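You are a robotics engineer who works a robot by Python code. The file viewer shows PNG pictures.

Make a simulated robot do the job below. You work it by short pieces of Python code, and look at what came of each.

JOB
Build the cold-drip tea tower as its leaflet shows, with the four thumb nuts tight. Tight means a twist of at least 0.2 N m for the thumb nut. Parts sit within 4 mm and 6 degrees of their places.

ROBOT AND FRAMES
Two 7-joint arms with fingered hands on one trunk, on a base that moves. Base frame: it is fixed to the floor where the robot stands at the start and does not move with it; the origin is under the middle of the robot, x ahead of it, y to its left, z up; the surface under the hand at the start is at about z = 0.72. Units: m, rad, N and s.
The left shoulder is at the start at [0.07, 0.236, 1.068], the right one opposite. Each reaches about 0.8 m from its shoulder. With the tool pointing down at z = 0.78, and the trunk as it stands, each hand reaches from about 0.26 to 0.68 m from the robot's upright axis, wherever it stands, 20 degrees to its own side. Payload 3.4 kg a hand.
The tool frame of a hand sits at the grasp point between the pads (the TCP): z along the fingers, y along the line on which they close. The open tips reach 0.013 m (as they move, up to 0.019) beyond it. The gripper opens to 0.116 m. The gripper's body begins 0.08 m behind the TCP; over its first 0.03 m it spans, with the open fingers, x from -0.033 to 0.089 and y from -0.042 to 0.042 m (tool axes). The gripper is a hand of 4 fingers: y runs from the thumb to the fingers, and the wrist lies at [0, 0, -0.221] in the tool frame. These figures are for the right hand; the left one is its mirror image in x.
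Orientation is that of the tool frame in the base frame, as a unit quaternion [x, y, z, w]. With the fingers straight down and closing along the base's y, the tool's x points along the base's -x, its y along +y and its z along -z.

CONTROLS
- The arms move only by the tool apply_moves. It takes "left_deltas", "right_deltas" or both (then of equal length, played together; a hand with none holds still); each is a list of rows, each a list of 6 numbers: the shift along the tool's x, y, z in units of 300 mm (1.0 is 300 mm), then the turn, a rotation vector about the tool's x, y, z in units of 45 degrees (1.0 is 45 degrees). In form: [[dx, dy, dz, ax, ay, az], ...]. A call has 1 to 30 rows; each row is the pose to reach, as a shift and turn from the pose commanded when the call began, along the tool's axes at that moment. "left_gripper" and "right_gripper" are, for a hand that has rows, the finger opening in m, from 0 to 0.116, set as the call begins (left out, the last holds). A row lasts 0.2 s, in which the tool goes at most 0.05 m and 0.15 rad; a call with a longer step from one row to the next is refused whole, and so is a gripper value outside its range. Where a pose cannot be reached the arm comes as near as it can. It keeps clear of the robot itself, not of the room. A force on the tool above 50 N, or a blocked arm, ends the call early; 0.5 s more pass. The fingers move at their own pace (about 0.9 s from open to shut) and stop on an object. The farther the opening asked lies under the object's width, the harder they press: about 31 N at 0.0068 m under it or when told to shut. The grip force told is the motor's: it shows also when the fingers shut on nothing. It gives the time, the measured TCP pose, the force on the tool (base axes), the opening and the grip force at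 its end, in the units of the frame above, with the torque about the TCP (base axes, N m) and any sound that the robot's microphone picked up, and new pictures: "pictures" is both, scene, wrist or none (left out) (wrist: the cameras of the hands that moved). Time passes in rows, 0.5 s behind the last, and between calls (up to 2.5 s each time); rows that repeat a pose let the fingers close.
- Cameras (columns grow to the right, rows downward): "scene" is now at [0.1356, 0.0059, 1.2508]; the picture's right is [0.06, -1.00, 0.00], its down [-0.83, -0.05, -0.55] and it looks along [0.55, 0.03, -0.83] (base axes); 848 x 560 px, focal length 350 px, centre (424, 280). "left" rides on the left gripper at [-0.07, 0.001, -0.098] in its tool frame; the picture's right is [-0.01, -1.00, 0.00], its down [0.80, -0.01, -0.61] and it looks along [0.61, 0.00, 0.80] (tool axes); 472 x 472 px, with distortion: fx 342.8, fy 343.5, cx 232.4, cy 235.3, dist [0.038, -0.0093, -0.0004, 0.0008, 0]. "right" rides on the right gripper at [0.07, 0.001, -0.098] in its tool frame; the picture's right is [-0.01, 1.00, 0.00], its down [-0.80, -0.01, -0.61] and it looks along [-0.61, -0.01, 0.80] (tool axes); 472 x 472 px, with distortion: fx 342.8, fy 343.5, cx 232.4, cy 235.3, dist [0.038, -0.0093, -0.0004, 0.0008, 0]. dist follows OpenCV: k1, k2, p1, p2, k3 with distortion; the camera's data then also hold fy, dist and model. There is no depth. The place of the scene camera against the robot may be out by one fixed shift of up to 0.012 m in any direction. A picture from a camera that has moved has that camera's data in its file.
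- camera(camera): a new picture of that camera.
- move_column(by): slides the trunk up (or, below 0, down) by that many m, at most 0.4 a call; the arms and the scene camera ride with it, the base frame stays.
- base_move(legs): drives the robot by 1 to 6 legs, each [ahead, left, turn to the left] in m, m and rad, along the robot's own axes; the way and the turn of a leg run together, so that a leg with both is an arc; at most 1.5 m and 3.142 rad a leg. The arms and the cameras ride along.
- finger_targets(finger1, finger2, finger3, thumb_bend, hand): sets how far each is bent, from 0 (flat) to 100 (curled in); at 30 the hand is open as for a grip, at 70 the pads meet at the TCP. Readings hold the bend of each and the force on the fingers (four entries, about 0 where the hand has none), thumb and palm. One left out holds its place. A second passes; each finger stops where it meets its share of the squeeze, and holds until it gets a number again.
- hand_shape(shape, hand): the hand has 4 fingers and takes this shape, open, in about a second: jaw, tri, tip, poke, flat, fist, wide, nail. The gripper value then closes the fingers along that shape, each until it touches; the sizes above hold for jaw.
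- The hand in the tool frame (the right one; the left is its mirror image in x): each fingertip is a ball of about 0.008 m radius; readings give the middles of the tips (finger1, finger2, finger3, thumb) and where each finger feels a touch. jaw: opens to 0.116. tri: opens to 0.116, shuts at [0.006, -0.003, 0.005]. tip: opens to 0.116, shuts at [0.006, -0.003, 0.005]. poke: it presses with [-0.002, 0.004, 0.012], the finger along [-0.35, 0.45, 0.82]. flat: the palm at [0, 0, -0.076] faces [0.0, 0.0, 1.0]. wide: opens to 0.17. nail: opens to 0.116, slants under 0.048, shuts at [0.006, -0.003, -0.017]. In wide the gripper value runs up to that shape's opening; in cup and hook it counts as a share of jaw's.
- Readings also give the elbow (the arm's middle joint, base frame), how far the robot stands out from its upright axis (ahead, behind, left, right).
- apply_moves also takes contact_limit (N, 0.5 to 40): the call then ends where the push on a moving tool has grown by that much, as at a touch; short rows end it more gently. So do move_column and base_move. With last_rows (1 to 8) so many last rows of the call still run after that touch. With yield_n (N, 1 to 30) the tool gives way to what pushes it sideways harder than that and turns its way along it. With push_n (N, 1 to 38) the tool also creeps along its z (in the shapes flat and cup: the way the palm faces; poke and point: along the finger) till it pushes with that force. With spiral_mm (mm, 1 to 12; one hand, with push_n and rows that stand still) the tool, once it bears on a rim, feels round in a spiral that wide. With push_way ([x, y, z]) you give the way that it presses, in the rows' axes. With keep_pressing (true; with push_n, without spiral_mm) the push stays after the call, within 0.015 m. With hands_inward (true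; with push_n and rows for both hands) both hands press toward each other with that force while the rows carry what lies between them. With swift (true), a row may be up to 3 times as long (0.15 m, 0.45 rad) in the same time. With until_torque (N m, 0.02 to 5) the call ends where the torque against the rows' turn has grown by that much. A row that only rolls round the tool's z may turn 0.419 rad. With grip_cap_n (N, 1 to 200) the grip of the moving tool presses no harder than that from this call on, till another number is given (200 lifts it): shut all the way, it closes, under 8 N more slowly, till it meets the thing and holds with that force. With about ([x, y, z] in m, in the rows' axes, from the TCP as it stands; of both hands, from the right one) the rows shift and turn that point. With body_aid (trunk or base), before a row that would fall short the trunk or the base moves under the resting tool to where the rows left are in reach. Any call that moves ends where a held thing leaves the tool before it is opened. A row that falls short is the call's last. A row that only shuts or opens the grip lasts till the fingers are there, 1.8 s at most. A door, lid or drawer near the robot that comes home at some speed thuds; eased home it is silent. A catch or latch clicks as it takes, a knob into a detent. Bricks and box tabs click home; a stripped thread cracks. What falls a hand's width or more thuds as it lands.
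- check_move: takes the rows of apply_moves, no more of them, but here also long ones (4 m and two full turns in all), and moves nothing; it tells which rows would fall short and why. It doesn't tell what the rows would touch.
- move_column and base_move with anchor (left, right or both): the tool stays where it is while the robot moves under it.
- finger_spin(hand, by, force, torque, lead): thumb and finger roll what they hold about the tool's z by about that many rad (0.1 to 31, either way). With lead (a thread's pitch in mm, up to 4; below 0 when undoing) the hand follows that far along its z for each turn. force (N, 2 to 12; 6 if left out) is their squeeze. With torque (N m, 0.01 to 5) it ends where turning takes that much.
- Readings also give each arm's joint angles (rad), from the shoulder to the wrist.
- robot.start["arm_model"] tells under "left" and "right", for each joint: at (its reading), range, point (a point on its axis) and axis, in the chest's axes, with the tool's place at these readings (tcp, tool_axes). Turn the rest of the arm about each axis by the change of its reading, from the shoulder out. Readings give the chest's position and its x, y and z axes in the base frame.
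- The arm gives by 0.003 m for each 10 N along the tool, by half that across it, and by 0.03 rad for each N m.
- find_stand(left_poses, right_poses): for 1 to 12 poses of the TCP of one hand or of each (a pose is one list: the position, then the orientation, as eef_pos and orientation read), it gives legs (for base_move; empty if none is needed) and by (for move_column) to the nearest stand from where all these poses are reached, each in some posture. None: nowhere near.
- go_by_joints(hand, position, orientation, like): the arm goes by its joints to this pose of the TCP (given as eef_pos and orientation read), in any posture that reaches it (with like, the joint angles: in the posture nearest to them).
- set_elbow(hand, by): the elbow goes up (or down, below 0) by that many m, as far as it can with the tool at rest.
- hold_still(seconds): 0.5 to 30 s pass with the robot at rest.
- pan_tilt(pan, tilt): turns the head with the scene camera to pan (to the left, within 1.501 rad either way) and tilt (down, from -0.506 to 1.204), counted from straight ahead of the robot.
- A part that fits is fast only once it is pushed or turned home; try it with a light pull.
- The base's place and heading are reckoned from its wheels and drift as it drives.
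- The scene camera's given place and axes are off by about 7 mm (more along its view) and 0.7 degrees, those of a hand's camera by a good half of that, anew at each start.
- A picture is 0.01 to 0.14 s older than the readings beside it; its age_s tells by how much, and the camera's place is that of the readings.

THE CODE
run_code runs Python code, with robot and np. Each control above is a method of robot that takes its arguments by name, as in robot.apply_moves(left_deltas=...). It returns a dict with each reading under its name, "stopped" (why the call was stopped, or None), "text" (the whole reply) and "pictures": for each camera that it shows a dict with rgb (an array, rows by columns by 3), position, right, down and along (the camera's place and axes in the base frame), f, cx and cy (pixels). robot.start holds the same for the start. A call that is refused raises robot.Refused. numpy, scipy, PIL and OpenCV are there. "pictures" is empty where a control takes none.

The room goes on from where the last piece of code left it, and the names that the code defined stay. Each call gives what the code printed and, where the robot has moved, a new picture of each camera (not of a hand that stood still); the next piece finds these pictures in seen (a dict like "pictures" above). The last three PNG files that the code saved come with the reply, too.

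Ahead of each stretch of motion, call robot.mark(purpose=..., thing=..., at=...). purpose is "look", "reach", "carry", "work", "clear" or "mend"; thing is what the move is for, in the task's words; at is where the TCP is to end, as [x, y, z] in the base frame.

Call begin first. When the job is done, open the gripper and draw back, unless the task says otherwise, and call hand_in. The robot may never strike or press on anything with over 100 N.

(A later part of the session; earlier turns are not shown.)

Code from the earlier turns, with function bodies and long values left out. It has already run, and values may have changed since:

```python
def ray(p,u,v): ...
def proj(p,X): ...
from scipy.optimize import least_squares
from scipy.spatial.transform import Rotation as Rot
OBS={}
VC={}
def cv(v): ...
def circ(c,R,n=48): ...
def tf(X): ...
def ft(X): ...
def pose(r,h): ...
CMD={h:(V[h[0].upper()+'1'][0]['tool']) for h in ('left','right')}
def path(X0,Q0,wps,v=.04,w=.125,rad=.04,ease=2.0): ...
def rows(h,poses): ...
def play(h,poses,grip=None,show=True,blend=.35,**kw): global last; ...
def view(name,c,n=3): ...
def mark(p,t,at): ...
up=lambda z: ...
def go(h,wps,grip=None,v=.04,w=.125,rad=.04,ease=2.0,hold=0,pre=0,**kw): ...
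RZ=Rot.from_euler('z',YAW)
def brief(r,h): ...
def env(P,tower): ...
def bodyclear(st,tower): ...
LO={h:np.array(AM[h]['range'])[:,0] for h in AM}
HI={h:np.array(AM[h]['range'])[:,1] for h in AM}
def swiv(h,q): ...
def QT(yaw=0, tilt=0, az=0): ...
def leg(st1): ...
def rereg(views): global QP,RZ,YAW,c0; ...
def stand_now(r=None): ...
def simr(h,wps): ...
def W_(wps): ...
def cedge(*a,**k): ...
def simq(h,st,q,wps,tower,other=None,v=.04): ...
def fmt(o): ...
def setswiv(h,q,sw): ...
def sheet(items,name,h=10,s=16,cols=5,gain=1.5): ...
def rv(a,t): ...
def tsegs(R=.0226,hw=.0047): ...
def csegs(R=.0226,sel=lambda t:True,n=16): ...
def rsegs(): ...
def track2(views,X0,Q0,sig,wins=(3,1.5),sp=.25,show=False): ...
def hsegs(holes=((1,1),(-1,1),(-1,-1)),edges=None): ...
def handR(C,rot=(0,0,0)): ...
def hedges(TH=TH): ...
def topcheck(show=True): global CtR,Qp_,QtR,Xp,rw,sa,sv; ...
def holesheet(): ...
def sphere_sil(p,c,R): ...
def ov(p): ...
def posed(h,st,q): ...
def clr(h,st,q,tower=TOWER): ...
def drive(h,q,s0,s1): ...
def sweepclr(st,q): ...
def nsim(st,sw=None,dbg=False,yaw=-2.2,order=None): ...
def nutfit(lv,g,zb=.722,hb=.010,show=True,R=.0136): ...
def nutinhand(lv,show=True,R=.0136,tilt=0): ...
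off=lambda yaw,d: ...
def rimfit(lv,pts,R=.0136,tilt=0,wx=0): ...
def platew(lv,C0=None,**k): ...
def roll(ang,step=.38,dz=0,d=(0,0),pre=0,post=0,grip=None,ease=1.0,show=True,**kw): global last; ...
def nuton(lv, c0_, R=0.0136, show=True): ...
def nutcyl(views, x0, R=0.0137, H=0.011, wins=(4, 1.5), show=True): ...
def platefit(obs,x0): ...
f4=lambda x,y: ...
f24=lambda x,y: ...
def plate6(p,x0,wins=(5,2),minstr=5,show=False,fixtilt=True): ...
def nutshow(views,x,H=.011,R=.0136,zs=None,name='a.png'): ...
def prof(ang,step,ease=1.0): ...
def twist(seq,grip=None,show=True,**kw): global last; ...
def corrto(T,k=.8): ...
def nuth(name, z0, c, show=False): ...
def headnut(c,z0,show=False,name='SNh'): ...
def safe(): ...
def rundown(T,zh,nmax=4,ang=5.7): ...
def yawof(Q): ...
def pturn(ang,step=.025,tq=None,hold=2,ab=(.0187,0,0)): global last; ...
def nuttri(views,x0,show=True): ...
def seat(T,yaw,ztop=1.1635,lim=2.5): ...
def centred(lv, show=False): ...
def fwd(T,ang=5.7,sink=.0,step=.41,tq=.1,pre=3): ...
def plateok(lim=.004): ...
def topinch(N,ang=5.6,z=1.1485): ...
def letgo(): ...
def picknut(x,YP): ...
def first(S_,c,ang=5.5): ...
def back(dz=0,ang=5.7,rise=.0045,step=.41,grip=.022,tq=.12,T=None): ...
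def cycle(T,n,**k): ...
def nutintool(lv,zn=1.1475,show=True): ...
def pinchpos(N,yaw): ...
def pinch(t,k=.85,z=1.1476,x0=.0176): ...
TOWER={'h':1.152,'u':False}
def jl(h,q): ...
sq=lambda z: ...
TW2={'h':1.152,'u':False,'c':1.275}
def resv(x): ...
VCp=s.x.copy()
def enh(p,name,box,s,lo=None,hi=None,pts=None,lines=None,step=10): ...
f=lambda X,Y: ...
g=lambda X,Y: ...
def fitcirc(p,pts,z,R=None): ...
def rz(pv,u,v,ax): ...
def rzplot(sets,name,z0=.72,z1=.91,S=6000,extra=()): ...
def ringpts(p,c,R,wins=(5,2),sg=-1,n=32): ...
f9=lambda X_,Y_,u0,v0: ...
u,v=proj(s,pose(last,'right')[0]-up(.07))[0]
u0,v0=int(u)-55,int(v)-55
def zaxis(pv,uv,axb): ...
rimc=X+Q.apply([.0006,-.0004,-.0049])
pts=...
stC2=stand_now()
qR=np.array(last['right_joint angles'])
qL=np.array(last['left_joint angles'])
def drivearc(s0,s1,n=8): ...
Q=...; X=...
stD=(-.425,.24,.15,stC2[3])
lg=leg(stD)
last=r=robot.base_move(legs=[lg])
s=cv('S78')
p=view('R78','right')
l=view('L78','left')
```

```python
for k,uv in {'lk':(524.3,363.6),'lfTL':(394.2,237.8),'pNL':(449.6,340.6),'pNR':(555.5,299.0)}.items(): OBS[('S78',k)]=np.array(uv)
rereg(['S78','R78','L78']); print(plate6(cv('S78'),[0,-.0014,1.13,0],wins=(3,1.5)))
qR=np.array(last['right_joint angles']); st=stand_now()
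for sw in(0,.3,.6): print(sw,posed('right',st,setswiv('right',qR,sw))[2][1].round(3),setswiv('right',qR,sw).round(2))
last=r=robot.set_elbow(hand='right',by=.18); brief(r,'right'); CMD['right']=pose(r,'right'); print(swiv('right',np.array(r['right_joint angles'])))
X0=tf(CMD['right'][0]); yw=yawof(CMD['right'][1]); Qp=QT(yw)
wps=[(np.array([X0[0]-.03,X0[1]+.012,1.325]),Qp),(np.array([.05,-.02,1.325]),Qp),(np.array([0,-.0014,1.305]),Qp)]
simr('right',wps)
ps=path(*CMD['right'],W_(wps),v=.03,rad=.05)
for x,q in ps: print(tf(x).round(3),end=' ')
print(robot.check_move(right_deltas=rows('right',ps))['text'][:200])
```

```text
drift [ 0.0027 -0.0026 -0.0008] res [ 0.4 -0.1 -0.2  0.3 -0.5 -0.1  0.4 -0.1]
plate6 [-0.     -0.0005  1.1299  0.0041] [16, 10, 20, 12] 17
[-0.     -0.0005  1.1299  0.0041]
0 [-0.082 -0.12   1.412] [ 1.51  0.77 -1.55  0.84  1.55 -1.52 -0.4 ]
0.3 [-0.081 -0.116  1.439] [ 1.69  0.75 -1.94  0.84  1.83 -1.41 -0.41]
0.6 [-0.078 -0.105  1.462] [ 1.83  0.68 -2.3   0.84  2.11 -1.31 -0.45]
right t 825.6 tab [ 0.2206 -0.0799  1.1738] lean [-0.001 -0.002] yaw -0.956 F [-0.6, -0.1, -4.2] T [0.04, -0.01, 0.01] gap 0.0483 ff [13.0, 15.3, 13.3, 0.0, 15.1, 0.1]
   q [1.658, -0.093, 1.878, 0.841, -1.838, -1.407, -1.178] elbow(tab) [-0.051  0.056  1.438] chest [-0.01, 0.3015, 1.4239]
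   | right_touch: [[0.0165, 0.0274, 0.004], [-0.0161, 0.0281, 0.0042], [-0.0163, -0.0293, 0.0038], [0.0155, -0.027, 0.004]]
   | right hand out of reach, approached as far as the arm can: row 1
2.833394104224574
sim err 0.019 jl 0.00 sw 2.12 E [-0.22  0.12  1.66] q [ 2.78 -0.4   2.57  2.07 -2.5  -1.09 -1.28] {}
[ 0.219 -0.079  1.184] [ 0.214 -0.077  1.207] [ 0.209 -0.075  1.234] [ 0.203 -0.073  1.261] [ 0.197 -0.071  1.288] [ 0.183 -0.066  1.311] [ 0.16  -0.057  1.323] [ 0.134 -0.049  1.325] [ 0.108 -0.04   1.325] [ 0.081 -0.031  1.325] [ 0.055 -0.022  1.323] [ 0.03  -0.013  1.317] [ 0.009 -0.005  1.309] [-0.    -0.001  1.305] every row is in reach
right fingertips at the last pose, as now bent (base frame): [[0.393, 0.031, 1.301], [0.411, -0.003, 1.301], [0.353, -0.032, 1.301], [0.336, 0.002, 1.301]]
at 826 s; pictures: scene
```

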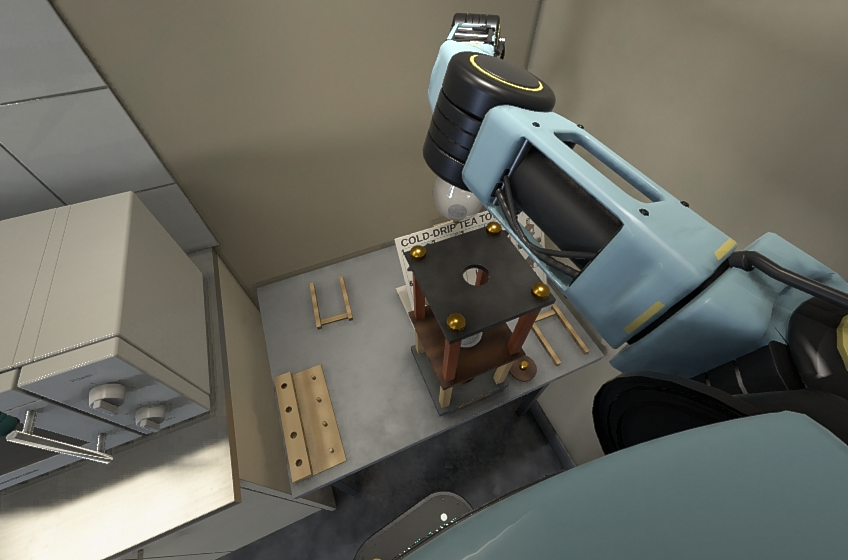

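```python
qR=np.array(last['right_joint angles']); st=stand_now(); print(LO['right'],HI['right'])
qb=np.array([1.054,0.34,0.054,0.838,0.126,-1.916,-0.744]); qb=setswiv('right',qb,-1.57)
def jlin(q0,q1,n=21,st=st):
    out=[]
    for t in np.linspace(0,1,n):
        X,Q,(S,E,W)=posed('right',st,q0+t*(q1-q0)); z=Q.apply([0,0,1]); gl=np.array([X+z*.06,X+z*.155]); e=env(gl,TOWER)
        out.append((*X,np.arccos(-z[2]),(e['tower']-[.057,.008]).min(),(e['leaflet']-[.057,.008]).min(),E[1],E[2]))
    return np.array(out)
X0,Q0,_=posed('right',st,qb); yw=yawof(CMD['right'][1])
for tgt in([.20,-.07,1.25],[.19,-.07,1.325],[.12,-.04,1.33],[0,0,1.33]):
    for sw in(-.4,0,.3):
        q1=setswiv('right',qb,sw); q1,o=simq('right',st,q1,[(np.array([.2,-.07,tgt[2]]),QT(yw)),(np.array(tgt),QT(yw))],TOWER); q1=setswiv('right',q1,sw)
        o=jlin(qb,q1); print(tgt,sw,q1.round(2),'tilt %.2f tower %.3f leaf %.3f Eb %.2f'%(o[:,3].max(),o[:,4].min(),o[:,5].min(),o[:,6].min()),'mid',o[10,:3].round(3),'zmax %.3f'%o[:,2].max())
print('direct from the present posture')
for sw in(-2.2,-1.57,-1.0):
    q1=setswiv('right',qb,sw); o=jlin(qR,q1); print(sw,q1.round(2),'tilt %.2f tower %.3f leaf %.3f'%(o[:,3].max(),o[:,4].min(),o[:,5].min()),'mid',o[10,:3].round(3))
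```

```text
[-1.1519 -0.4014 -2.5656  0.0349 -2.8623 -2.0071 -3.002 ] [2.9671 2.5656 2.5656 2.5133 2.8623 2.0071 3.002 ]
[0.2, -0.07, 1.25] -0.4 [ 1.38  0.83 -1.04  1.06  1.26 -1.84 -0.3 ] tilt 0.18 tower 0.055 leaf 0.046 Eb -0.14 mid [ 0.251 -0.068  1.268] zmax 1.273
[0.2, -0.07, 1.25] 0 [ 1.69  0.88 -1.62  1.06  1.61 -1.65 -0.28] tilt 0.29 tower 0.055 leaf 0.046 Eb -0.14 mid [ 0.273 -0.036  1.307] zmax 1.307
[0.2, -0.07, 1.25] 0.3 [ 1.92  0.84 -2.05  1.06  1.88 -1.51 -0.3 ] tilt 0.35 tower 0.055 leaf 0.046 Eb -0.14 mid [0.283 0.004 1.328] zmax 1.328
[0.19, -0.07, 1.325] -0.4 [ 1.57  0.82 -1.11  1.04  1.33 -1.96 -0.29] tilt 0.18 tower 0.074 leaf 0.046 Eb -0.13 mid [ 0.248 -0.061  1.31 ] zmax 1.330
[0.19, -0.07, 1.325] 0 [ 1.88  0.86 -1.68  1.04  1.68 -1.78 -0.28] tilt 0.29 tower 0.074 leaf 0.046 Eb -0.14 mid [ 0.266 -0.029  1.347] zmax 1.354
[0.19, -0.07, 1.325] 0.3 [ 2.09  0.81 -2.1   1.04  1.94 -1.64 -0.31] tilt 0.35 tower 0.074 leaf 0.046 Eb -0.13 mid [0.274 0.009 1.365] zmax 1.367
[0.12, -0.04, 1.33] -0.4 [ 1.49  1.02 -1.07  1.52  1.5  -2.01  0.  ] tilt 0.31 tower 0.026 leaf 0.046 Eb -0.18 mid [ 0.236 -0.064  1.351] zmax 1.362
[0.12, -0.04, 1.33] 0 [ 1.98  1.07 -1.73  1.52  1.76 -1.78 -0.01] tilt 0.47 tower 0.026 leaf 0.046 Eb -0.18 mid [ 0.257 -0.028  1.415] zmax 1.417
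[0.12, -0.04, 1.33] 0.3 [ 2.36  0.98 -2.26  1.52  1.98 -1.6  -0.07] tilt 0.58 tower 0.026 leaf 0.046 Eb -0.18 mid [0.265 0.024 1.453] zmax 1.453
[0, 0, 1.33] -0.4 [ 1.36  1.24 -0.91  2.08  1.75 -2.01  0.39] tilt 0.47 tower 0.015 leaf 0.046 Eb -0.22 mid [ 0.211 -0.056  1.398] zmax 1.403
[0, 0, 1.33] 0 [ 2.2   1.3  -1.84  2.08  1.89 -1.79  0.33] tilt 0.69 tower 0.015 leaf 0.046 Eb -0.22 mid [ 0.223 -0.013  1.497] zmax 1.497
[0, 0, 1.33] 0.3 [ 2.83  1.13 -2.57  2.08  2.05 -1.56  0.24] tilt 0.87 tower 0.015 leaf 0.046 Eb -0.21 mid [0.221 0.056 1.557] zmax 1.559
direct from the present posture
-2.2 [ 1.17  0.05  0.71  0.84 -0.65 -1.84 -1.03] tilt 0.06 tower 0.073 leaf 0.046 mid [ 0.227 -0.121  1.19 ]
-1.57 [ 1.06  0.29  0.16  0.84  0.   -1.92 -0.79] tilt 0.20 tower 0.073 leaf 0.046 mid [ 0.248 -0.16   1.229]
-1.0 [ 1.09  0.53 -0.37  0.84  0.6  -1.85 -0.57] tilt 0.43 tower 0.073 leaf 0.046 mid [ 0.28  -0.192  1.302]
at 826 s; pictures: none, as the robot has not moved
```

```python
mark('mend','glass globe',pose(last,'right')[0])
last=r=robot.set_elbow(hand='right',by=-.125); brief(r,'right'); CMD['right']=pose(r,'right'); qR=np.array(r['right_joint angles']); print(swiv('right',qR))
for tgt,sw in(([.20,-.07,1.25],-.3),([.20,-.07,1.25],0),([.20,-.07,1.30],-.1)):
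    q1=setswiv('right',qb,sw); q1,o=simq('right',st,q1,[(np.array(tgt),QT(yw))],TOWER); q1=setswiv('right',q1,sw)
    o=jlin(qR,q1); print(tgt,sw,q1.round(2),'tilt %.2f tower %.3f leaf %.3f Eb %.2f'%(o[:,3].max(),o[:,4].min(),o[:,5].min(),o[:,6].min()),'mid',o[10,:3].round(3),'zmax %.3f'%o[:,2].max())
    q2,o=simq('right',st,q1,[(np.array([.16,-.055,1.325]),QT(yw)),(np.array([.05,-.02,1.325]),QT(yw)),(np.array([0,0,1.305]),QT(yw)),(np.array([0,0,1.245]),QT(yw))],TOWER); print('   then',fmt(o),q2.round(2),swiv('right',q2))
```

```text
right t 827.6 tab [ 0.2217 -0.079   1.1729] lean [-0.003 -0.003] yaw -0.956 F [-0.7, -0.1, -3.0] T [0.03, 0.0, 0.03] gap 0.0483 ff [13.7, 15.7, 14.6, 0.1, 15.4, 0.0]
   q [1.114, 0.138, 0.487, 0.838, -0.398, -1.894, -0.942] elbow(tab) [-0.065  0.008  1.326] chest [-0.011, 0.3027, 1.4217]
   | right_touch: [[0.0167, 0.0261, 0.0043], [-0.0163, 0.0279, 0.0037], [-0.0161, -0.0293, 0.0045], [0.0157, -0.0273, 0.0036]]
-1.94719615036421
[0.2, -0.07, 1.25] -0.3 [ 1.45  0.85 -1.18  1.06  1.35 -1.79 -0.29] tilt 0.32 tower 0.055 leaf 0.047 Eb -0.14 mid [ 0.277 -0.065  1.318] zmax 1.319
   then err 0.000 jl 0.02  [ 1.26  1.35 -1.1   2.17  1.61 -1.75  0.35] -0.13054187677770956
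[0.2, -0.07, 1.25] 0 [ 1.69  0.88 -1.62  1.06  1.61 -1.65 -0.28] tilt 0.43 tower 0.055 leaf 0.047 Eb -0.14 mid [ 0.294 -0.032  1.359] zmax 1.359
   then err 0.000 jl 0.17  [ 1.74  1.37 -1.61  2.17  1.67 -1.66  0.34] -0.020001076378763256
[0.2, -0.07, 1.3] -0.1 [ 1.73  0.84 -1.52  1.01  1.57 -1.78 -0.3 ] tilt 0.38 tower 0.073 leaf 0.047 Eb -0.14 mid [ 0.284 -0.035  1.367] zmax 1.369
   then err 0.000 jl 0.14  [ 1.66  1.37 -1.52  2.17  1.66 -1.67  0.34] -0.03890225482754989
at 828 s; pictures: scene
```

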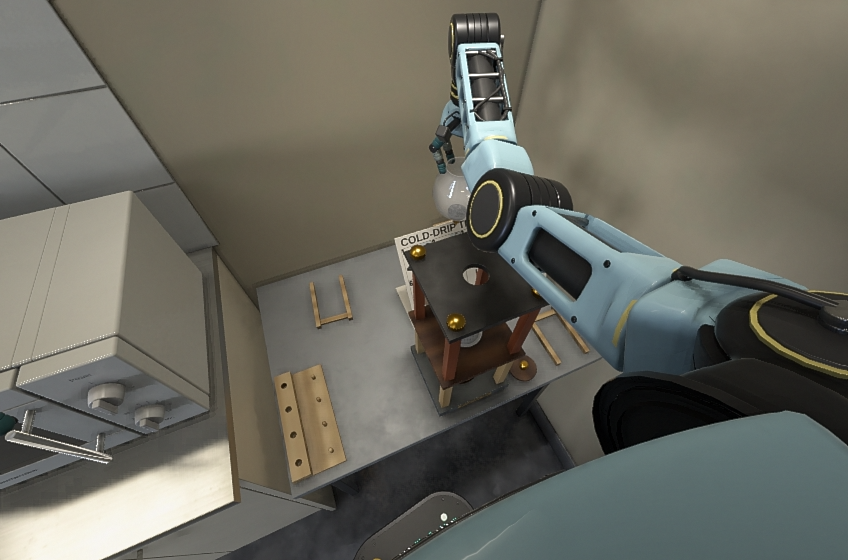

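```python
tgt=np.array([.20,-.07,1.32]); sw=-.08
q1=setswiv('right',qb,sw); q1,o=simq('right',st,q1,[(tgt,QT(yw))],TOWER); q1=setswiv('right',q1,sw)
o=jlin(qR,q1); print(q1.round(2),'tilt %.2f tower %.3f leaf %.3f Eb %.2f'%(o[:,3].max(),o[:,4].min(),o[:,5].min(),o[:,6].min()),'mid',o[10,:3].round(3),'zmax %.3f'%o[:,2].max())
mark('carry','glass globe',ft([0,-.0014,1.25]))
Qp=RZ*QT(yw)
last=r=robot.go_by_joints(hand='right',position=[float(x) for x in ft(tgt)],orientation=[float(x) for x in Qp.as_quat()],like=[float(x) for x in q1])
brief(r,'right'); CMD['right']=pose(r,'right'); print(swiv('right',np.array(r['right_joint angles'])))
p=view('R79','right',n=4); X,Q=p['tool']
def ringtool(p,cT,R,w=(3,2),sg=-1,n=32,sel=None):
    X,Q=p['tool']; c=X+Q.apply(cT); nz=Q.apply([0,0,1.]); Qc=Q
    for w_ in w:
        pts=cedge(p,c,R,w_,sg,n=n,Qc=Qc,sel=sel); P=np.array([Q.inv().apply(o+d*((c-o)@nz)/(d@nz)-X)[:2] for o,d in[ray(p,*e) for e in pts]])
        s_=least_squares(lambda x:(np.linalg.norm(P-x[:2],axis=1)-x[2])*1e3,[*Q.inv().apply(c-X)[:2],R],loss='cauchy',f_scale=.15,x_scale=1e-3); c=X+Q.apply([*s_.x[:2],cT[2]]); R=s_.x[2]
    return s_.x.round(4),int((np.abs(s_.fun)<.3).sum()),len(pts)
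for v in('R75','R77','R78','R79'): print(v,ringtool(cv(v),[.0006,-.0004,-.0049],.0321),ringtool(cv(v),[0,0,.111],.0216,sg=1,sel=lambda t:1.2<t<5.1))
```

```text
[ 1.79  0.82 -1.56  0.97  1.6  -1.8  -0.31] tilt 0.38 tower 0.073 leaf 0.047 Eb -0.13 mid [ 0.283 -0.029  1.376] zmax 1.379
Traceback (most recent call last):
  File "code322", line 6, in <module>
    last=r=robot.go_by_joints(hand='right',position=[float(x) for x in ft(tgt)],orientation=[float(x) for x in Qp.as_quat()],like=[float(x) for x in q1])
           ~~~~~~~~~~~~~~~~~~^^^^^^^^^^^^^^^^^^^^^^^^^^^^^^^^^^^^^^^^^^^^^^^^^^^^^^^^^^^^^^^^^^^^^^^^^^^^^^^^^^^^^^^^^^^^^^^^^^^^^^^^^^^^^^^^^^^^^^^^^^^^
Refused: it found no way there; nothing moved
at 828 s; pictures: scene
```

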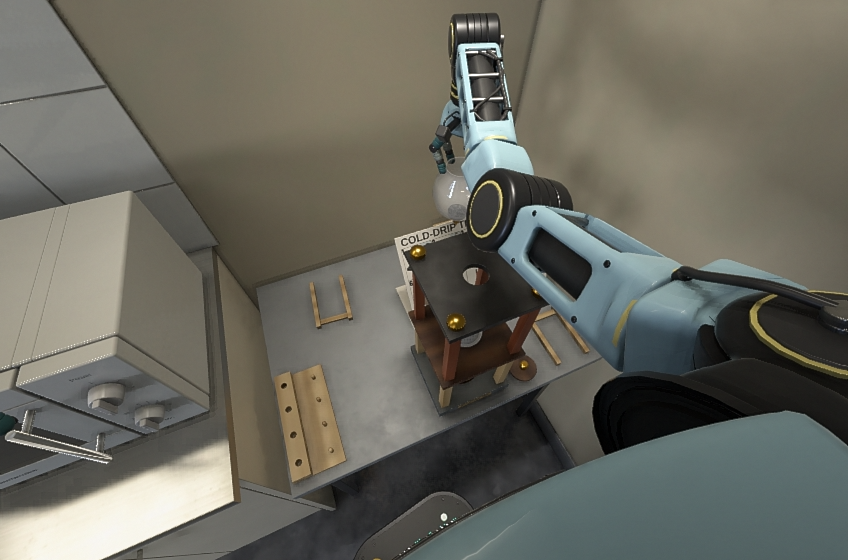

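```python
done=False
for tgt,sw in(([.20,-.07,1.28],-.2),([.20,-.07,1.24],-.3),([.21,-.075,1.22],-.55),([.215,-.078,1.20],-.8),([.22,-.079,1.18],-1.0)):
    tgt=np.array(tgt); q1=setswiv('right',qb,sw); q1,o=simq('right',st,q1,[(tgt,QT(yw))],TOWER); q1=setswiv('right',q1,sw)
    o=jlin(qR,q1); print(tgt,q1.round(2),'tilt %.2f tower %.3f leaf %.3f Eb %.2f'%(o[:,3].max(),o[:,4].min(),o[:,5].min(),o[:,6].min()),'mid',o[10,:3].round(3),'zmax %.3f'%o[:,2].max())
    assert o[:,4].min()>.04 and o[:,5].min()>.035
    try:
        last=r=robot.go_by_joints(hand='right',position=[float(x) for x in ft(tgt)],orientation=[float(x) for x in Qp.as_quat()],like=[float(x) for x in q1]); done=True; break
    except robot.Refused as e: print('   refused:',e)
if done:
    brief(r,'right'); CMD['right']=pose(r,'right'); print(swiv('right',np.array(r['right_joint angles'])))
```

```text
[ 0.2  -0.07  1.28] [ 1.6   0.85 -1.35  1.03  1.46 -1.79 -0.29] tilt 0.36 tower 0.068 leaf 0.047 Eb -0.14 mid [ 0.281 -0.05   1.346] zmax 1.348
   refused: it found no way there; nothing moved
[ 0.2  -0.07  1.24] [ 1.42  0.85 -1.17  1.07  1.34 -1.78 -0.29] tilt 0.32 tower 0.052 leaf 0.047 Eb -0.14 mid [ 0.278 -0.066  1.313] zmax 1.314
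   refused: it found no way there; nothing moved
[ 0.21  -0.075  1.22 ] [ 1.25  0.75 -0.85  0.99  1.08 -1.84 -0.38] tilt 0.22 tower 0.058 leaf 0.047 Eb -0.12 mid [ 0.263 -0.078  1.265] zmax 1.266
   refused: it found no way there; nothing moved
[ 0.215 -0.078  1.2  ] [ 1.12  0.64 -0.56  0.94  0.82 -1.88 -0.47] tilt 0.14 tower 0.063 leaf 0.047 Eb -0.10 mid [ 0.25  -0.084  1.229] zmax 1.230
right t 829.6 tab [ 0.2161 -0.0772  1.2003] lean [-0.002  0.001] yaw -0.953 F [0.0, 0.4, -2.9] T [0.02, -0.01, 0.01] gap 0.048 ff [13.9, 15.0, 15.2, 0.1, 14.3, 0.0]
   q [1.134, 0.611, -0.517, 0.913, 0.77, -1.892, -0.499] elbow(tab) [-0.083 -0.091  1.349] chest [-0.0117, 0.3024, 1.4234]
   | right_touch: [[0.0165, 0.0257, 0.0039], [-0.017, 0.028, 0.0038], [-0.0164, -0.029, 0.0041], [0.0159, -0.0272, 0.0043]]
-0.853348572950773
at 830 s; pictures: scene, right
```

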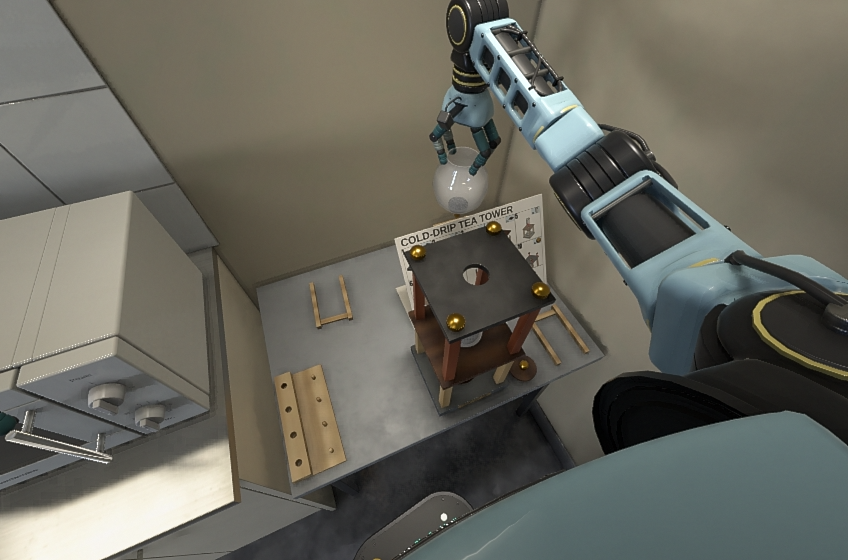

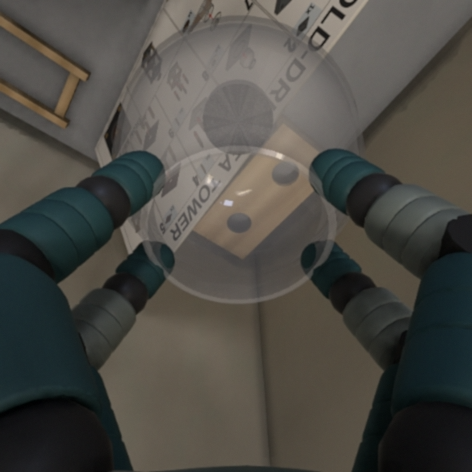

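```python
p=view('R79','right',n=4); X,Q=p['tool']
def ringtool(p,cT,R,w=(3,2),sg=-1,n=32,sel=None):
    X,Q=p['tool']; c=X+Q.apply(cT); nz=Q.apply([0,0,1.]); Qc=Q
    for w_ in w:
        pts=cedge(p,c,R,w_,sg,n=n,Qc=Qc,sel=sel); P=np.array([Q.inv().apply(o+d*((c-o)@nz)/(d@nz)-X)[:2] for o,d in[ray(p,*e) for e in pts]])
        s_=least_squares(lambda x:(np.linalg.norm(P-x[:2],axis=1)-x[2])*1e3,[*Q.inv().apply(c-X)[:2],R],loss='cauchy',f_scale=.15,x_scale=1e-3); c=X+Q.apply([*s_.x[:2],cT[2]]); R=s_.x[2]
    return s_.x.round(4),int((np.abs(s_.fun)<.3).sum()),len(pts)
for v in('R75','R77','R78','R79'): print(v,ringtool(cv(v),[.0006,-.0004,-.0049],.0321),ringtool(cv(v),[0,0,.111],.0216,sg=1,sel=lambda t:1.2<t<5.1))
print(last['right_fingertips'])
X0=tf(CMD['right'][0]); yw=yawof(CMD['right'][1]); Qp=QT(yw)
wps=[(np.array([X0[0]-.02,X0[1]+.008,1.33]),Qp),(np.array([.05,-.02,1.33]),Qp),(np.array([0,-.001,1.305]),Qp)]
simr('right',wps)
ps=path(*CMD['right'],W_(wps),v=.025,rad=.05)
for x,q in ps: print(tf(x).round(3),end=' ')
print(robot.check_move(right_deltas=rows('right',ps))['text'][:400])
```

```text
R75 (array([ 0.0006, -0.0004,  0.0322]), 26, 32) (array([-0.    , -0.0002,  0.0216]), 11, 18)
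R77 (array([ 0.0007, -0.0004,  0.0321]), 26, 32) (array([-0.0004,  0.0001,  0.0212]), 19, 19)
R78 (array([ 0.0007, -0.0004,  0.0321]), 28, 32) (array([-0.0006,  0.0001,  0.0211]), 18, 19)
R79 (array([-0.0005, -0.0006,  0.0324]), 26, 31) (array([-0.0014,  0.0008,  0.0212]), 14, 19)
[[0.0191, 0.0299, 0.0041], [-0.0186, 0.0322, 0.0042], [-0.0188, -0.033, 0.0043], [0.0177, -0.0327, 0.0045]]
sim err 0.000 jl 0.01 sw -0.20 E [-0.19 -0.22  1.42] q [ 1.41  1.3  -1.05  2.11  1.73 -1.91  0.36] {}
[ 0.215 -0.077  1.209] [ 0.212 -0.075  1.228] [ 0.208 -0.074  1.25 ] [ 0.205 -0.073  1.273] [ 0.2   -0.071  1.295] [ 0.19  -0.067  1.314] [ 0.172 -0.061  1.326] [ 0.151 -0.054  1.33 ] [ 0.129 -0.047  1.33 ] [ 0.108 -0.039  1.33 ] [ 0.086 -0.032  1.33 ] [ 0.065 -0.025  1.329] [ 0.044 -0.017  1.325] [ 0.024 -0.01   1.317] [ 0.007 -0.004  1.309] [ 0.    -0.001  1.305] every row is in reach
right fingertips at the last pose, as now bent (base frame): [[0.39, 0.031, 1.3], [0.409, -0.002, 1.3], [0.351, -0.031, 1.3], [0.335, 0.002, 1.3]]
at 830 s; pictures: scene
```

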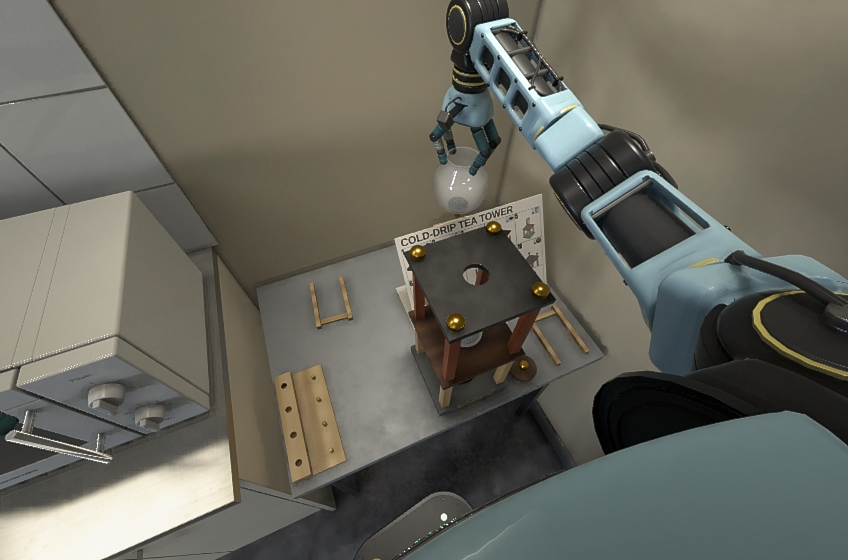

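```python
mark('carry','glass globe',ft([0,-.001,1.25]))
r=play('right',ps)
p=view('R80','right',n=6); s=view('S80','scene'); VC['S80']=VCp; s=cv('S80'); l=view('L80','left')
print(ringtool(p,[0,-.0004,-.0055],.0321),ringtool(p,[-.001,0,.111],.0214,sg=1,sel=lambda t:1.2<t<5.1))
enh(p,'a.png',(100,0,380,220),4.5,step=20,lines=[proj(p,circ(ft([0,-.001,1.131]),.0226))])
enh(s,'b.png',(400,130,560,350),5,step=20)
```

```text
right t 833.5 tab [-0.0017 -0.0003  1.3043] lean [-0.001 -0.002] yaw -0.956 F [-0.5, 0.3, -4.9] T [0.04, 0.03, -0.04] gap 0.048 ff [14.2, 15.8, 15.4, 0.1, 14.7, 0.0]
   q [1.461, 1.307, -1.11, 2.114, 1.733, -1.887, 0.358] elbow(tab) [-0.19  -0.221  1.429] chest [-0.0119, 0.3032, 1.4253]
   | right_touch: [[0.016, 0.0257, 0.0041], [-0.0167, 0.0277, 0.0034], [-0.0154, -0.0286, 0.0038], [0.0156, -0.0275, 0.0038]]
(array([-0.0002, -0.0007,  0.0322]), 26, 32) (array([-0.0018,  0.001 ,  0.0212]), 19, 19)
at 833 s; pictures: scene, right, a.png, b.png
```

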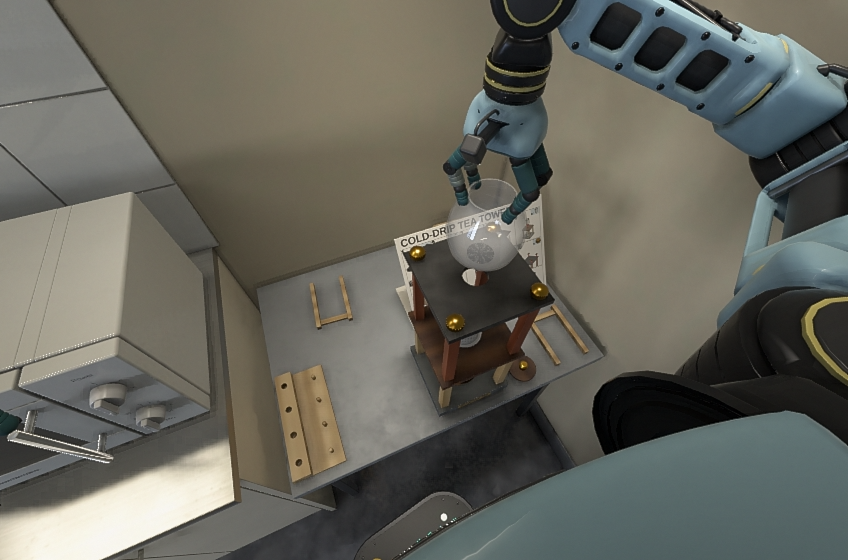

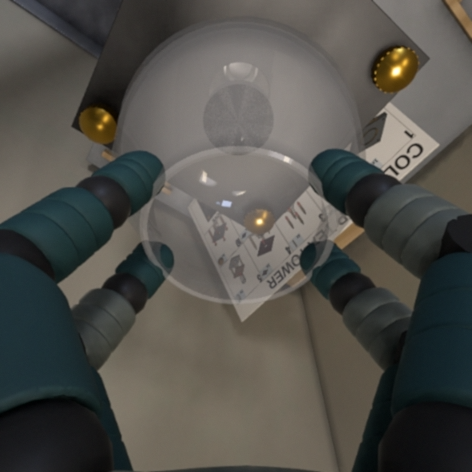

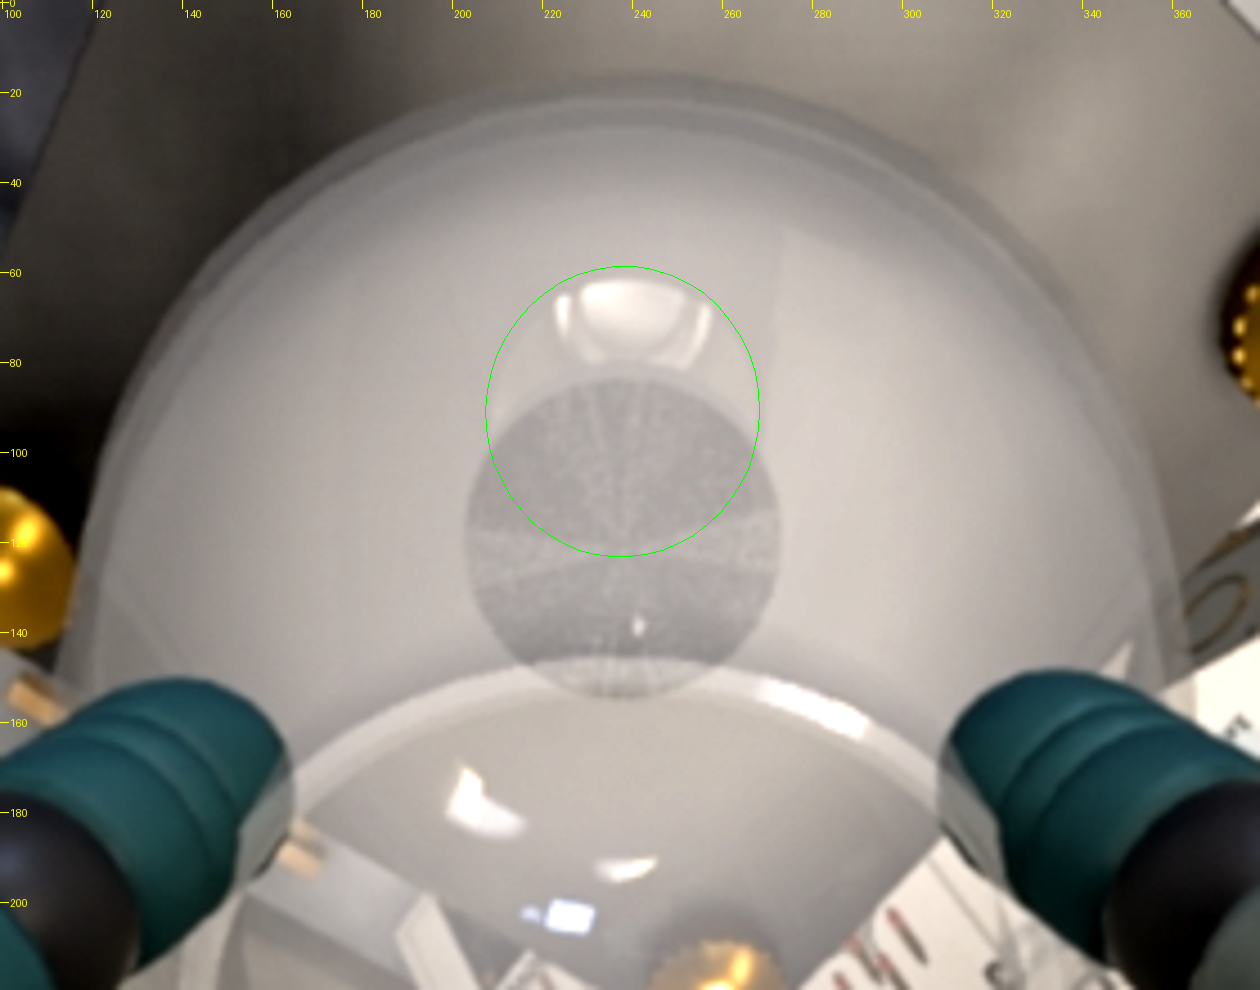

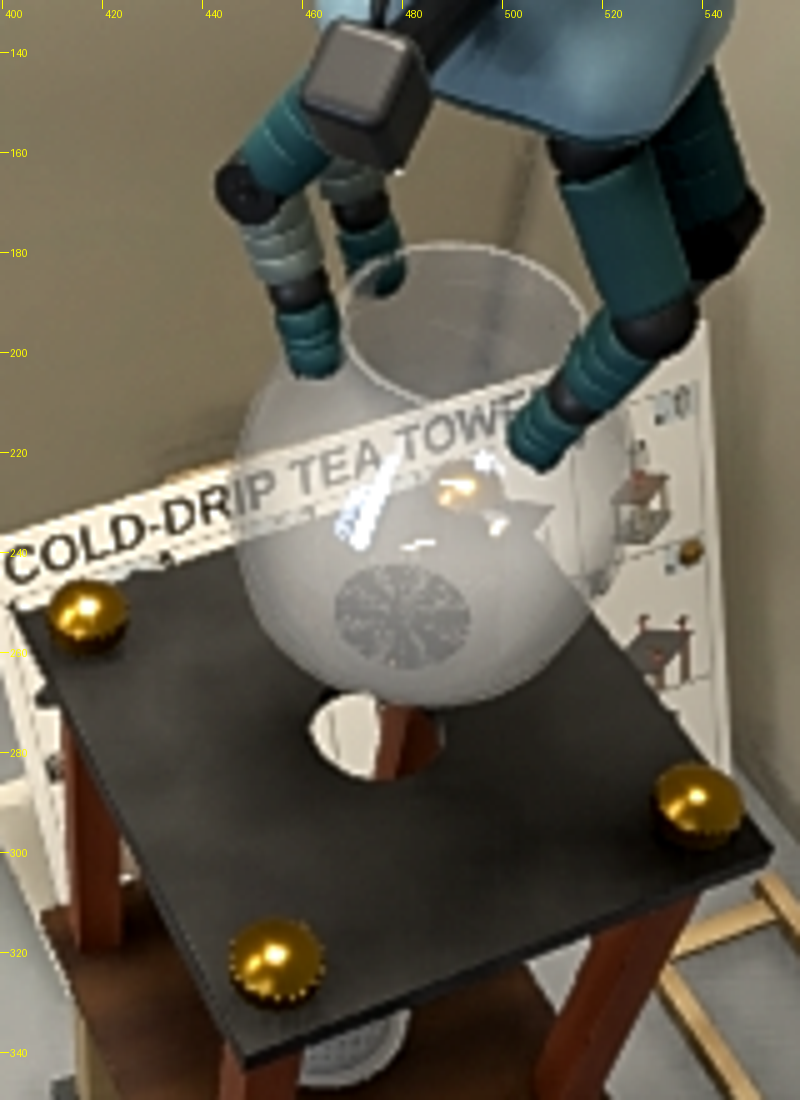

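```python
p=view('R80','right',n=10); X,Q=p['tool']
x=plate6(p,[0,-.001,1.131,0],wins=(6,3,1.5),minstr=3,show=True)
c=ringtool(p,[-.001,0,.111],.0214,sg=1,sel=lambda t:1.2<t<5.1)[0]; cc=X+Q.apply([c[0],c[1],.111]); rr=ringtool(p,[0,-.0004,-.0055],.0321)[0]; rc=X+Q.apply([rr[0],rr[1],-.0055])
print('TCP',tf(X),'collar',tf(cc),'rim',tf(rc),'axis lean',((tf(cc)-tf(rc))/.1165).round(3))
enh(p,'b.png',(195,45,285,165),9,step=10,lines=[proj(p,circ(ft(x[:3]),.0226))])
l=view('L80','left',n=6); enh(l,'c.png',(235,250,345,390),8,step=10)
```

```text
plate6 [ 0.0017 -0.0021  1.1313  0.0013] [11, 6, 9, 14] 15
TCP [-0.0022 -0.0004  1.3035] collar [-0.0004 -0.0015  1.1925] rim [-0.0026 -0.001   1.309 ] axis lean [ 0.019 -0.004 -1.   ]
at 833 s; pictures: a.png, b.png, c.png
```

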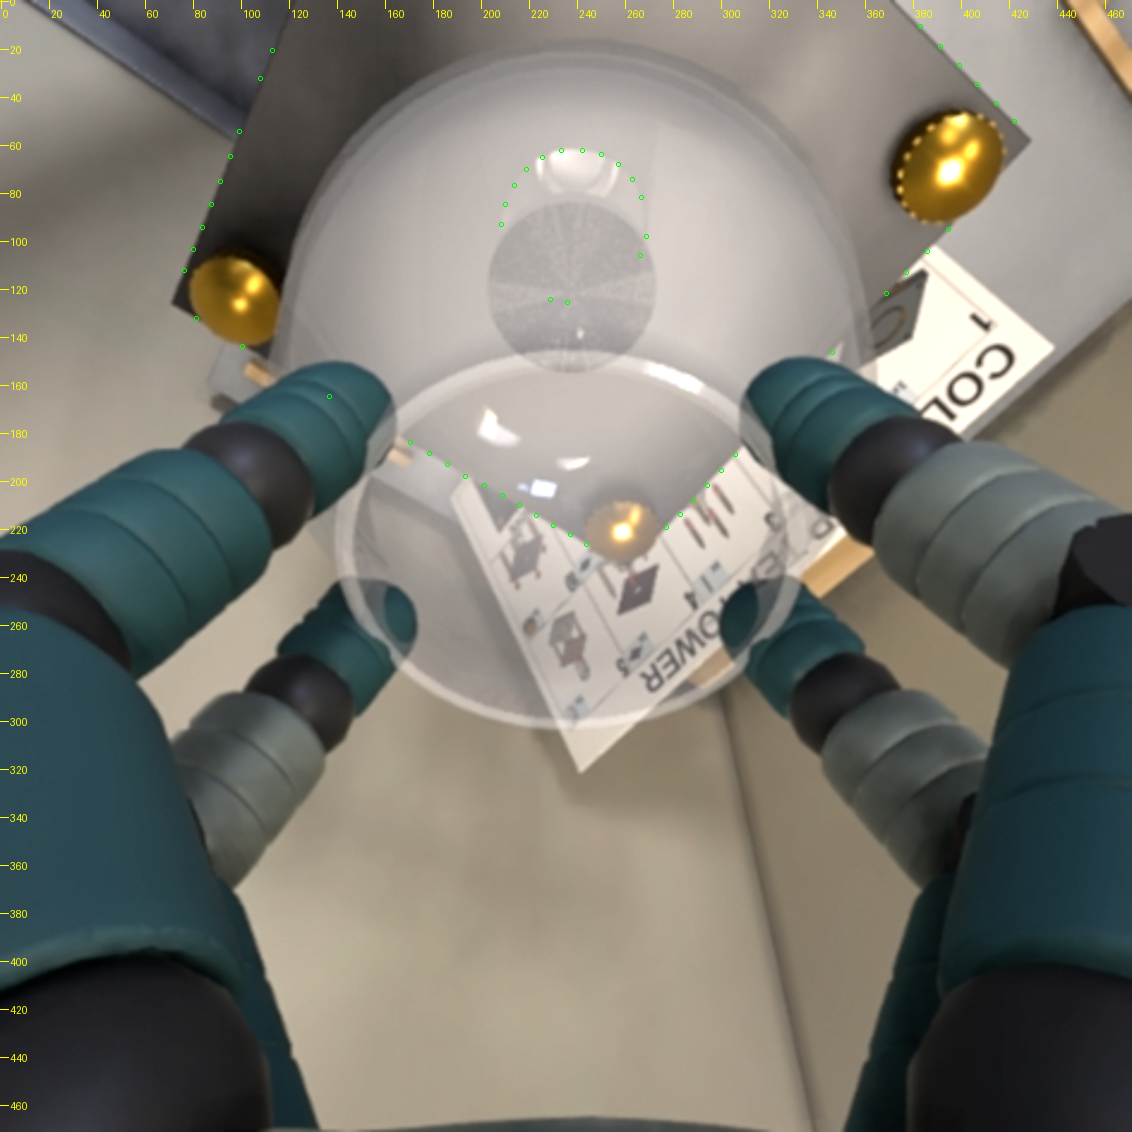

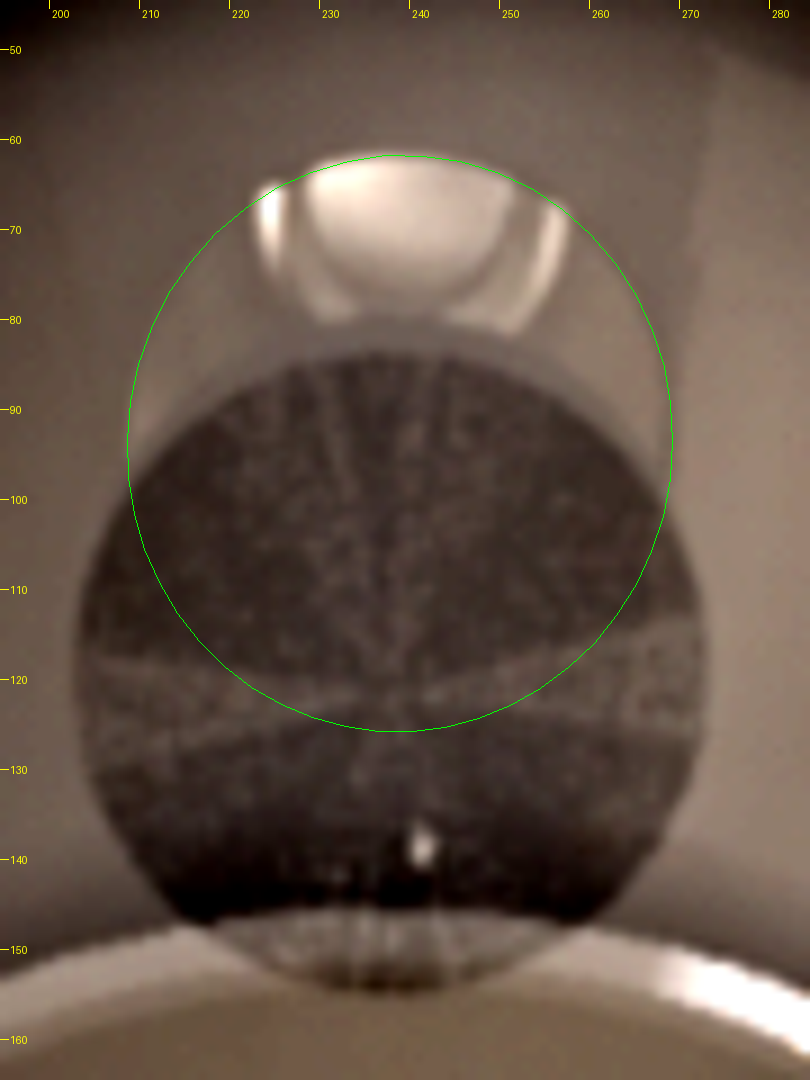

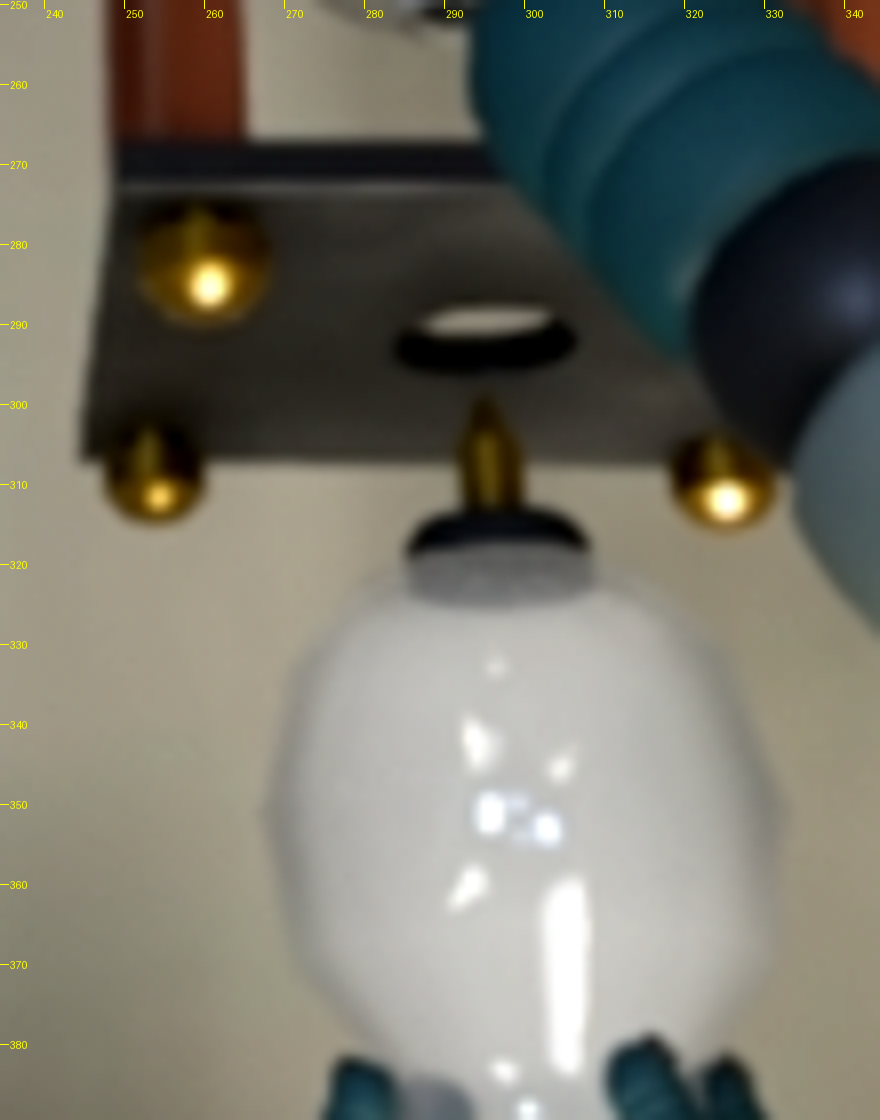

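```python
l=cv('L80'); axb=ft([.0017,-.0021,0])
for n,uv in dict(hole=(295.1,292.0),tip=(294.9,298.3),collarbot=(296.3,315.8),collartop=(297,321.7)).items(): print(n,np.round(zaxis(l,uv,axb),4))
HOLE=np.array([.0017,-.0021,1.1313])
X,Q=CMD['right']; dR=Rot.from_rotvec(RZ.apply([0,.013,0])); ab=np.array([-.0018,.001,.117])
sh=RZ.apply([.0021,-.0006,0]); X1=X+sh+Q.apply(ab)-(dR*Q).apply(ab); Q1=dR*Q
r=go('right',[(X1+up(-.012),Q1),(X1+up(-.042),Q1)],v=.012,ease=1.2,rad=.005,blend=0)
def gcheck(tag):
    p=view('R'+tag,'right',n=8); X,Q=p['tool']
    x=plate6(p,[*HOLE,0],wins=(4,2,1.5),minstr=3)
    c=ringtool(p,[-.0015,.001,.111],.0212,sg=1,sel=lambda t:1.2<t<5.1)[0]; cc=X+Q.apply([c[0],c[1],.111]); rr=ringtool(p,[0,-.0004,-.0055],.0321)[0]; rc=X+Q.apply([rr[0],rr[1],-.0055])
    print('TCP',tf(X),'collar',tf(cc),c,'rim',tf(rc),rr,'axis lean',((tf(cc)-tf(rc))/.1165).round(3),'need',(x[:3]-tf(cc)).round(4))
    enh(p,'b.png',(180,55,300,175),8,step=10,lines=[proj(p,circ(ft(x[:3]),.0226))])
    l=view('L'+tag,'left',n=6); enh(l,'c.png',(235,250,345,390),8,step=10); return x,tf(cc)
x,cc=gcheck('81')
```

```text
hole [1.1319 0.0001]
tip [1.1445 0.0016]
collarbot [1.1786 0.002 ]
collartop [1.1897 0.0017]
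right t 835.1 tab [ 0.0013 -0.0015  1.2623] lean [-0.01   0.002] yaw -0.953 F [0.0, -0.7, -2.6] T [-0.03, 0.01, 0.01] gap 0.048 ff [14.2, 16.0, 15.5, 0.0, 14.6, 0.1]
   q [1.372, 1.333, -1.154, 2.131, 1.66, -1.785, 0.33] elbow(tab) [-0.193 -0.228  1.42 ] chest [-0.012, 0.3033, 1.4253]
   | right_touch: [[0.0162, 0.0263, 0.004], [-0.018, 0.0281, 0.0042], [-0.0153, -0.0293, 0.0037], [0.0166, -0.0268, 0.0043]]
plate6 [ 0.0013 -0.0025  1.1305  0.0019] [11, 6, 8, 13] 14
TCP [ 0.0015 -0.0015  1.2618] collar [ 0.0022 -0.0024  1.1507] [-0.002   0.001   0.0212] rim [ 0.0009 -0.0021  1.2673] [-0.0001 -0.0008  0.0321] axis lean [ 0.011 -0.002 -1.   ] need [-0.0009 -0.0001 -0.0202]
at 835 s; pictures: scene, right, b.png, c.png
```

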